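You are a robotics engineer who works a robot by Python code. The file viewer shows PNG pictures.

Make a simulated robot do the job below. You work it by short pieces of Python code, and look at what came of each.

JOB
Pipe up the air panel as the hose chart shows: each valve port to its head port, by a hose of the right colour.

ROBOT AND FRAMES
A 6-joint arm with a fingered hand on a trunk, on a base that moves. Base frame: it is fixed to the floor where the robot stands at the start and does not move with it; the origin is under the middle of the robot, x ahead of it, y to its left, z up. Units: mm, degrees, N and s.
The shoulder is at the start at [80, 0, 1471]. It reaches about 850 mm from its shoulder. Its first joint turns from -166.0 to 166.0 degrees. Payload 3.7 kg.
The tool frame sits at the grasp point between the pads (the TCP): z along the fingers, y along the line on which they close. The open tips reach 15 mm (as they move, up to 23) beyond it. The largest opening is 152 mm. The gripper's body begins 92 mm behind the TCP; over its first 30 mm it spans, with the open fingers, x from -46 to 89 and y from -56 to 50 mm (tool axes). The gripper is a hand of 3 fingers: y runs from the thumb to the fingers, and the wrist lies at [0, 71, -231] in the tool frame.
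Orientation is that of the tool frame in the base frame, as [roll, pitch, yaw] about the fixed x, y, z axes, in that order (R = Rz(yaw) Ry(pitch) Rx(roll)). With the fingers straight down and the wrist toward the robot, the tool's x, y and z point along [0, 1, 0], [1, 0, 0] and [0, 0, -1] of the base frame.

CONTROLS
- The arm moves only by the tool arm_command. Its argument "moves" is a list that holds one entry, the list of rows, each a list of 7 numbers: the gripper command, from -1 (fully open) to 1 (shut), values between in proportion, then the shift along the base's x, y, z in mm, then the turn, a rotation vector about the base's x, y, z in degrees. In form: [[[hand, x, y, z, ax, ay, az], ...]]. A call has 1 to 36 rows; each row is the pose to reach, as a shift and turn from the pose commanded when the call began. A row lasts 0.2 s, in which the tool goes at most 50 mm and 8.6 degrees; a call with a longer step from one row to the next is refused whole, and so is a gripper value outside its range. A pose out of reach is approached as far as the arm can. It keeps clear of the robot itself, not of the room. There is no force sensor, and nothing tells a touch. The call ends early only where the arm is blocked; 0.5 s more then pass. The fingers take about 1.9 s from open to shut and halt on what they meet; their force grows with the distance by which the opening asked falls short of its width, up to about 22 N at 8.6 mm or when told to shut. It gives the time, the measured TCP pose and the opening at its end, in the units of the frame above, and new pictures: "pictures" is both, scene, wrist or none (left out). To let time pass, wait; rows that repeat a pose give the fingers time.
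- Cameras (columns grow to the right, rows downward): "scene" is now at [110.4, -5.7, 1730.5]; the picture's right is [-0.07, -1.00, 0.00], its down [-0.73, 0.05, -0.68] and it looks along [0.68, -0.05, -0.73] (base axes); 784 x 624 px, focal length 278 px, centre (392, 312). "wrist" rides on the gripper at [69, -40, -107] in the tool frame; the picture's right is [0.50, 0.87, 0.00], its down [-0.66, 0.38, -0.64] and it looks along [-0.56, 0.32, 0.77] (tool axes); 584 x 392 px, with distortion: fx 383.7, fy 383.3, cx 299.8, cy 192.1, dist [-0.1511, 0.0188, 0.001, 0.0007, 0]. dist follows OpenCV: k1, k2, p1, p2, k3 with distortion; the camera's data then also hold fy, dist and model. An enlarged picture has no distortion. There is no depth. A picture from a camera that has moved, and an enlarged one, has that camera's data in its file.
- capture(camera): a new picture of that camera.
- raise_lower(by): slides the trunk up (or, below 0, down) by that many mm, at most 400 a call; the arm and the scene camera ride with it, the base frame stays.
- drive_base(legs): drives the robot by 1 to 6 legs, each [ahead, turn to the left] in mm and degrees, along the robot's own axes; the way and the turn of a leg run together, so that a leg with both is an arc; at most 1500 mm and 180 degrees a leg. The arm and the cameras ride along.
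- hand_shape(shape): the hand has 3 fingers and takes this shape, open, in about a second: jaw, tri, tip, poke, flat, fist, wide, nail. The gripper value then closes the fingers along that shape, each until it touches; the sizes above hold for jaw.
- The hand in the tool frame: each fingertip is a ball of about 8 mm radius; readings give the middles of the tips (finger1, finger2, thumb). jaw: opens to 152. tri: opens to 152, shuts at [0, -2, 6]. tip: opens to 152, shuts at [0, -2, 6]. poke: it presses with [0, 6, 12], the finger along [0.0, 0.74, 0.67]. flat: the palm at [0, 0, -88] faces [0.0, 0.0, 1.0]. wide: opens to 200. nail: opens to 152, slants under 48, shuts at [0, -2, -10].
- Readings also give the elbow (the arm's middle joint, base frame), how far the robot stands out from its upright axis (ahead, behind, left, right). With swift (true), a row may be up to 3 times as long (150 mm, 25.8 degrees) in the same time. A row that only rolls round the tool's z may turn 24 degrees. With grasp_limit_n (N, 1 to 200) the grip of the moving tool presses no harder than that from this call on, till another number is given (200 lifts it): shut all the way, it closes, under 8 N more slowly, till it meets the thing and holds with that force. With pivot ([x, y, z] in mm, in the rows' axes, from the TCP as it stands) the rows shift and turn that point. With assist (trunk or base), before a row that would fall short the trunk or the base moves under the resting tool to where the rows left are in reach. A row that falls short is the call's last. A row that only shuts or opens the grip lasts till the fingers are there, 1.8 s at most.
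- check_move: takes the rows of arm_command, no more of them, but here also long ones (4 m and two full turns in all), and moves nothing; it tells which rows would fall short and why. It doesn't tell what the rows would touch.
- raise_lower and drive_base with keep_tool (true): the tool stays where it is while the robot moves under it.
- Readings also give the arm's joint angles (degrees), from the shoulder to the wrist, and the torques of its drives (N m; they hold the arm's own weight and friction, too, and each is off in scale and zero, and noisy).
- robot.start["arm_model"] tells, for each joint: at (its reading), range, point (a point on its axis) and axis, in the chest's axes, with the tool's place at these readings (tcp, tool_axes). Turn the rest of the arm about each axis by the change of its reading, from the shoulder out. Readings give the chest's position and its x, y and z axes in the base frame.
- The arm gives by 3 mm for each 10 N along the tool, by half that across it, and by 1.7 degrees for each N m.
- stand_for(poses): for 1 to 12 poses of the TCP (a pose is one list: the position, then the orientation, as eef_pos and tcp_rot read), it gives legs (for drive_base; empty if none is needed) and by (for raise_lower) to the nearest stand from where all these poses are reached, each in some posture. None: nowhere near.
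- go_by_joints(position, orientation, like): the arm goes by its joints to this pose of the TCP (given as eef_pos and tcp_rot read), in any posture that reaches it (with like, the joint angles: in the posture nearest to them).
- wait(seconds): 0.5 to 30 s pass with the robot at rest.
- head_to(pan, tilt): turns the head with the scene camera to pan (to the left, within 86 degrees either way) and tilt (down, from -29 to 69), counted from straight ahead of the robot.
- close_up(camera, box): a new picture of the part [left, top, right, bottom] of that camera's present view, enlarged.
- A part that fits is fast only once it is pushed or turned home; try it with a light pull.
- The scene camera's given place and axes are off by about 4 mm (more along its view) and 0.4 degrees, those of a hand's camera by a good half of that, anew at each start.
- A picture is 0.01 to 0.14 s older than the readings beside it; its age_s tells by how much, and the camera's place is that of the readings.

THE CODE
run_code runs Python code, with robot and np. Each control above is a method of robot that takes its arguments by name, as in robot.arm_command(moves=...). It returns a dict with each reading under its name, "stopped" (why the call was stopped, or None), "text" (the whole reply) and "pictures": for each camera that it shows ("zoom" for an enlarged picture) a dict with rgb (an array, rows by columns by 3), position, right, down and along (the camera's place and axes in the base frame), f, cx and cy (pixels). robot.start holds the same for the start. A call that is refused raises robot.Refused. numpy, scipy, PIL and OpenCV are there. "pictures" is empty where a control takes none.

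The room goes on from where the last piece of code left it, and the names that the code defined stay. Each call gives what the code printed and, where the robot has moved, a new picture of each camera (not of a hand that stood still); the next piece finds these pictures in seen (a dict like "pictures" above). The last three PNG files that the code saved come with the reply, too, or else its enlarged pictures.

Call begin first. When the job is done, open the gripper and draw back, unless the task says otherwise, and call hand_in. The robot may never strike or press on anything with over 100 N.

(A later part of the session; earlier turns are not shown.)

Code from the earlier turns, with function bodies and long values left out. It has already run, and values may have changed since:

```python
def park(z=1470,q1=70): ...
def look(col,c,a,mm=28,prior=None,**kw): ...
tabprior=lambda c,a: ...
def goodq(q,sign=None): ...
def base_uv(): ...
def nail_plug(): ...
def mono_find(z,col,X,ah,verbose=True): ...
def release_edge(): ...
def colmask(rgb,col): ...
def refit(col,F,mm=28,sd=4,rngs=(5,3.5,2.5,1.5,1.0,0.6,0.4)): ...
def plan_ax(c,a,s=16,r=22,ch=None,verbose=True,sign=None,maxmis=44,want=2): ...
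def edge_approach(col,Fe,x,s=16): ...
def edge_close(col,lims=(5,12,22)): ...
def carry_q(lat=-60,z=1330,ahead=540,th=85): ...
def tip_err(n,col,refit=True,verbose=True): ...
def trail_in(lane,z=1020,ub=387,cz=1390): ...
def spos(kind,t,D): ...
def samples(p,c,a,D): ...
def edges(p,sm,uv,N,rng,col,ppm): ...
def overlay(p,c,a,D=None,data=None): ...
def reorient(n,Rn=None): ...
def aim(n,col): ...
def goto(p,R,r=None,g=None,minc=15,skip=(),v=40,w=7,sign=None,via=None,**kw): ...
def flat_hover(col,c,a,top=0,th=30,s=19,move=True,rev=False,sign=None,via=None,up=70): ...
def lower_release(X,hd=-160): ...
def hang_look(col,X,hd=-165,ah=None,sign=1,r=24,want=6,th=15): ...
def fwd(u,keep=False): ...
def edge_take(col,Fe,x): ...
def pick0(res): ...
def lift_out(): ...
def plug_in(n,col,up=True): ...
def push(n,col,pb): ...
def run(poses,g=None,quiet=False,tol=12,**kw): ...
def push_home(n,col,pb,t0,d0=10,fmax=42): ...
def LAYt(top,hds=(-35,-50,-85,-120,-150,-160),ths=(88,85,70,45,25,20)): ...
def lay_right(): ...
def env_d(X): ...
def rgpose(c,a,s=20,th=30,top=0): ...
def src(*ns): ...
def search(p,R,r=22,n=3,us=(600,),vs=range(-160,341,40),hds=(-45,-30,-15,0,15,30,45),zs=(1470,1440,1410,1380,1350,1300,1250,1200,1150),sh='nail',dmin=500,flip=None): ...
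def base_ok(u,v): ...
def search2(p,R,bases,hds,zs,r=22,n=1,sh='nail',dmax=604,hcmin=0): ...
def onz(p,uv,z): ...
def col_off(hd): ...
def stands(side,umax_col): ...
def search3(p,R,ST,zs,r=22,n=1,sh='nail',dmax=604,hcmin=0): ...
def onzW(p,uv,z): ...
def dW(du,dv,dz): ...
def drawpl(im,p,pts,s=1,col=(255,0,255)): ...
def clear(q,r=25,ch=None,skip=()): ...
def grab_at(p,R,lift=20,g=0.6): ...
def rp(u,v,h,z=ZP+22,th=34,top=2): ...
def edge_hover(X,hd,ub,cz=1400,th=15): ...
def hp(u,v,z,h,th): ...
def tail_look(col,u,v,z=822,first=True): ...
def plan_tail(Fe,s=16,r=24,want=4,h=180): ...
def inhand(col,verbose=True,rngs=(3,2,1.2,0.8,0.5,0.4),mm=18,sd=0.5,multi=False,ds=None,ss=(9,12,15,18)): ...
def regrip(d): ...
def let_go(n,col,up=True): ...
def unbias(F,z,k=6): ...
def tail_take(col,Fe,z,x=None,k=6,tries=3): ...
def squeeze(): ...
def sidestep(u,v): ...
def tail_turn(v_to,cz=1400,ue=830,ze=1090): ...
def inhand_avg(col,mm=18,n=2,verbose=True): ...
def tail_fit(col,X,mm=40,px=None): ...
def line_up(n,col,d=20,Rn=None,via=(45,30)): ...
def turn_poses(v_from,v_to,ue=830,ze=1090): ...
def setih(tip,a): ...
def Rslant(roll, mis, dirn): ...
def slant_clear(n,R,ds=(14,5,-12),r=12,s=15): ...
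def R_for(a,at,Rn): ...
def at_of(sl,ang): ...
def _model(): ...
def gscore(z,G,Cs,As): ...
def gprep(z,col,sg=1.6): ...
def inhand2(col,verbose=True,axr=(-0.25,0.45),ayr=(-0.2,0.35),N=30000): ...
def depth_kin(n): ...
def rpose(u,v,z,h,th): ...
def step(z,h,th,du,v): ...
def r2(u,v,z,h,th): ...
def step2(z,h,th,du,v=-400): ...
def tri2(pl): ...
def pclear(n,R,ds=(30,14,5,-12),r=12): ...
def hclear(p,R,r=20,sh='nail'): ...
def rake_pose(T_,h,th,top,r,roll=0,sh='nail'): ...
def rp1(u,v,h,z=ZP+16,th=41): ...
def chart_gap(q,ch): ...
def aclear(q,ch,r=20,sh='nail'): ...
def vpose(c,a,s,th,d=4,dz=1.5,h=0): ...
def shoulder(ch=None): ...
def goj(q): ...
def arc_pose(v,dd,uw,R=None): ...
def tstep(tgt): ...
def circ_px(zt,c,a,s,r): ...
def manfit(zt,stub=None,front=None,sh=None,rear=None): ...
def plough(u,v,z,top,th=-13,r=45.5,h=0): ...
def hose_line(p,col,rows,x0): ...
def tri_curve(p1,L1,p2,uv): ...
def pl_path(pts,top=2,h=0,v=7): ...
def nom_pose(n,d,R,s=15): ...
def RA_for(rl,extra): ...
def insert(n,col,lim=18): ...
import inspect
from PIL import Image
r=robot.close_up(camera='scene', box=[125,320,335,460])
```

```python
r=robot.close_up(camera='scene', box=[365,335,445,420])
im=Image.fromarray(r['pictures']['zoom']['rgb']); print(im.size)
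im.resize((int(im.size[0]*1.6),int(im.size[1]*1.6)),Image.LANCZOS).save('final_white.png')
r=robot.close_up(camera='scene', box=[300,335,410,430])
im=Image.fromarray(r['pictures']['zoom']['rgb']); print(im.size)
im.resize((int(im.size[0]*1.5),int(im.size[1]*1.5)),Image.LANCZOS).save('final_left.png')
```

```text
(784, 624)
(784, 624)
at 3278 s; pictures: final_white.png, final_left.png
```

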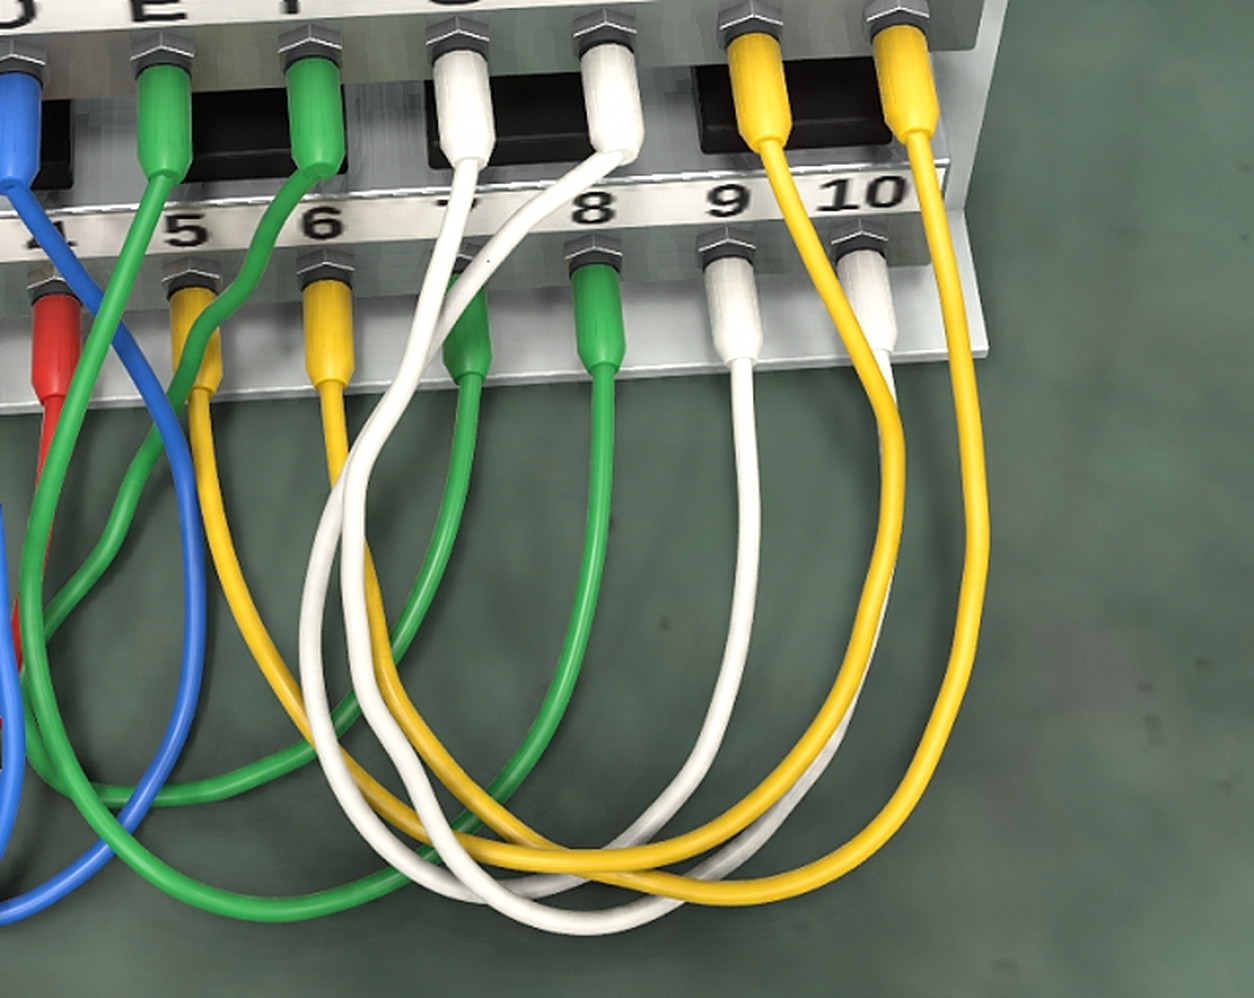

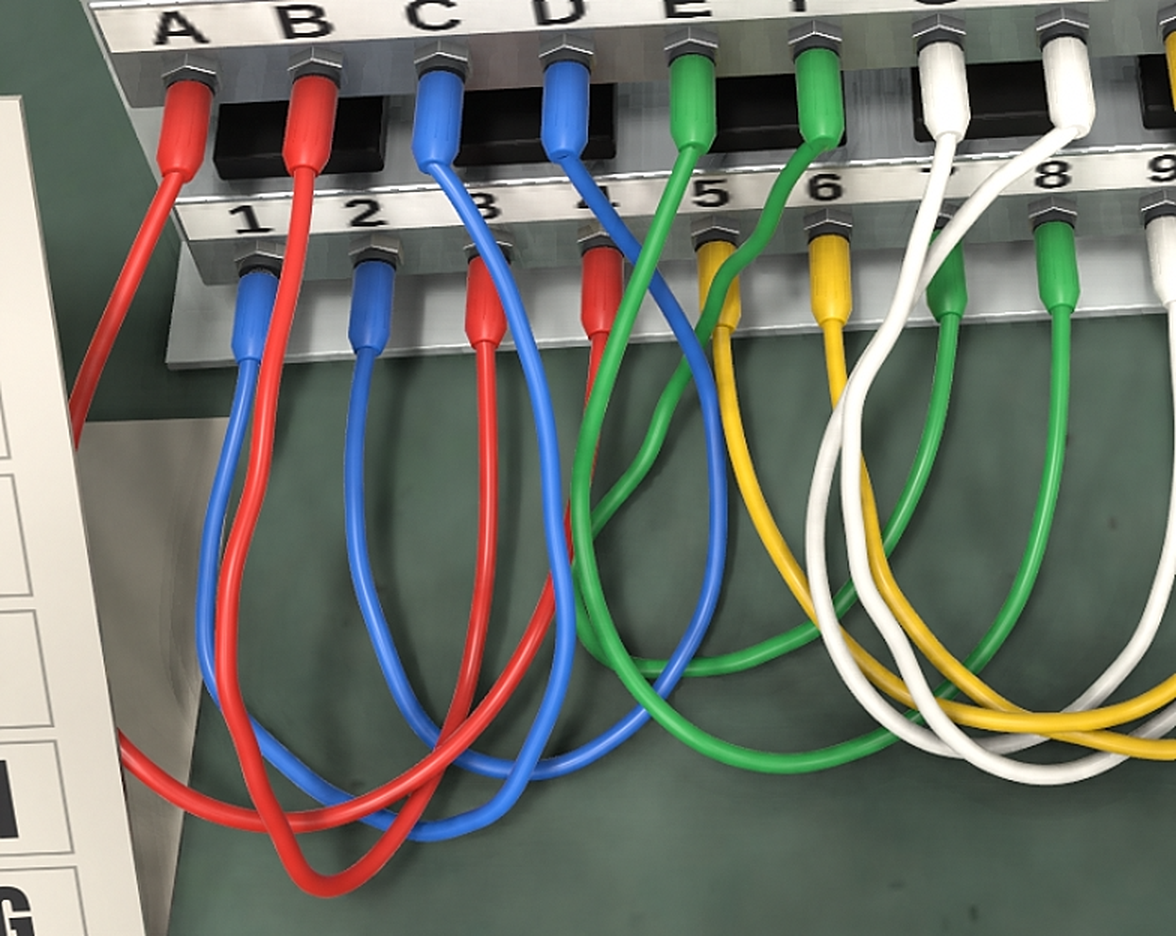

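Request:
hand_in()

```text
Handed in.
```

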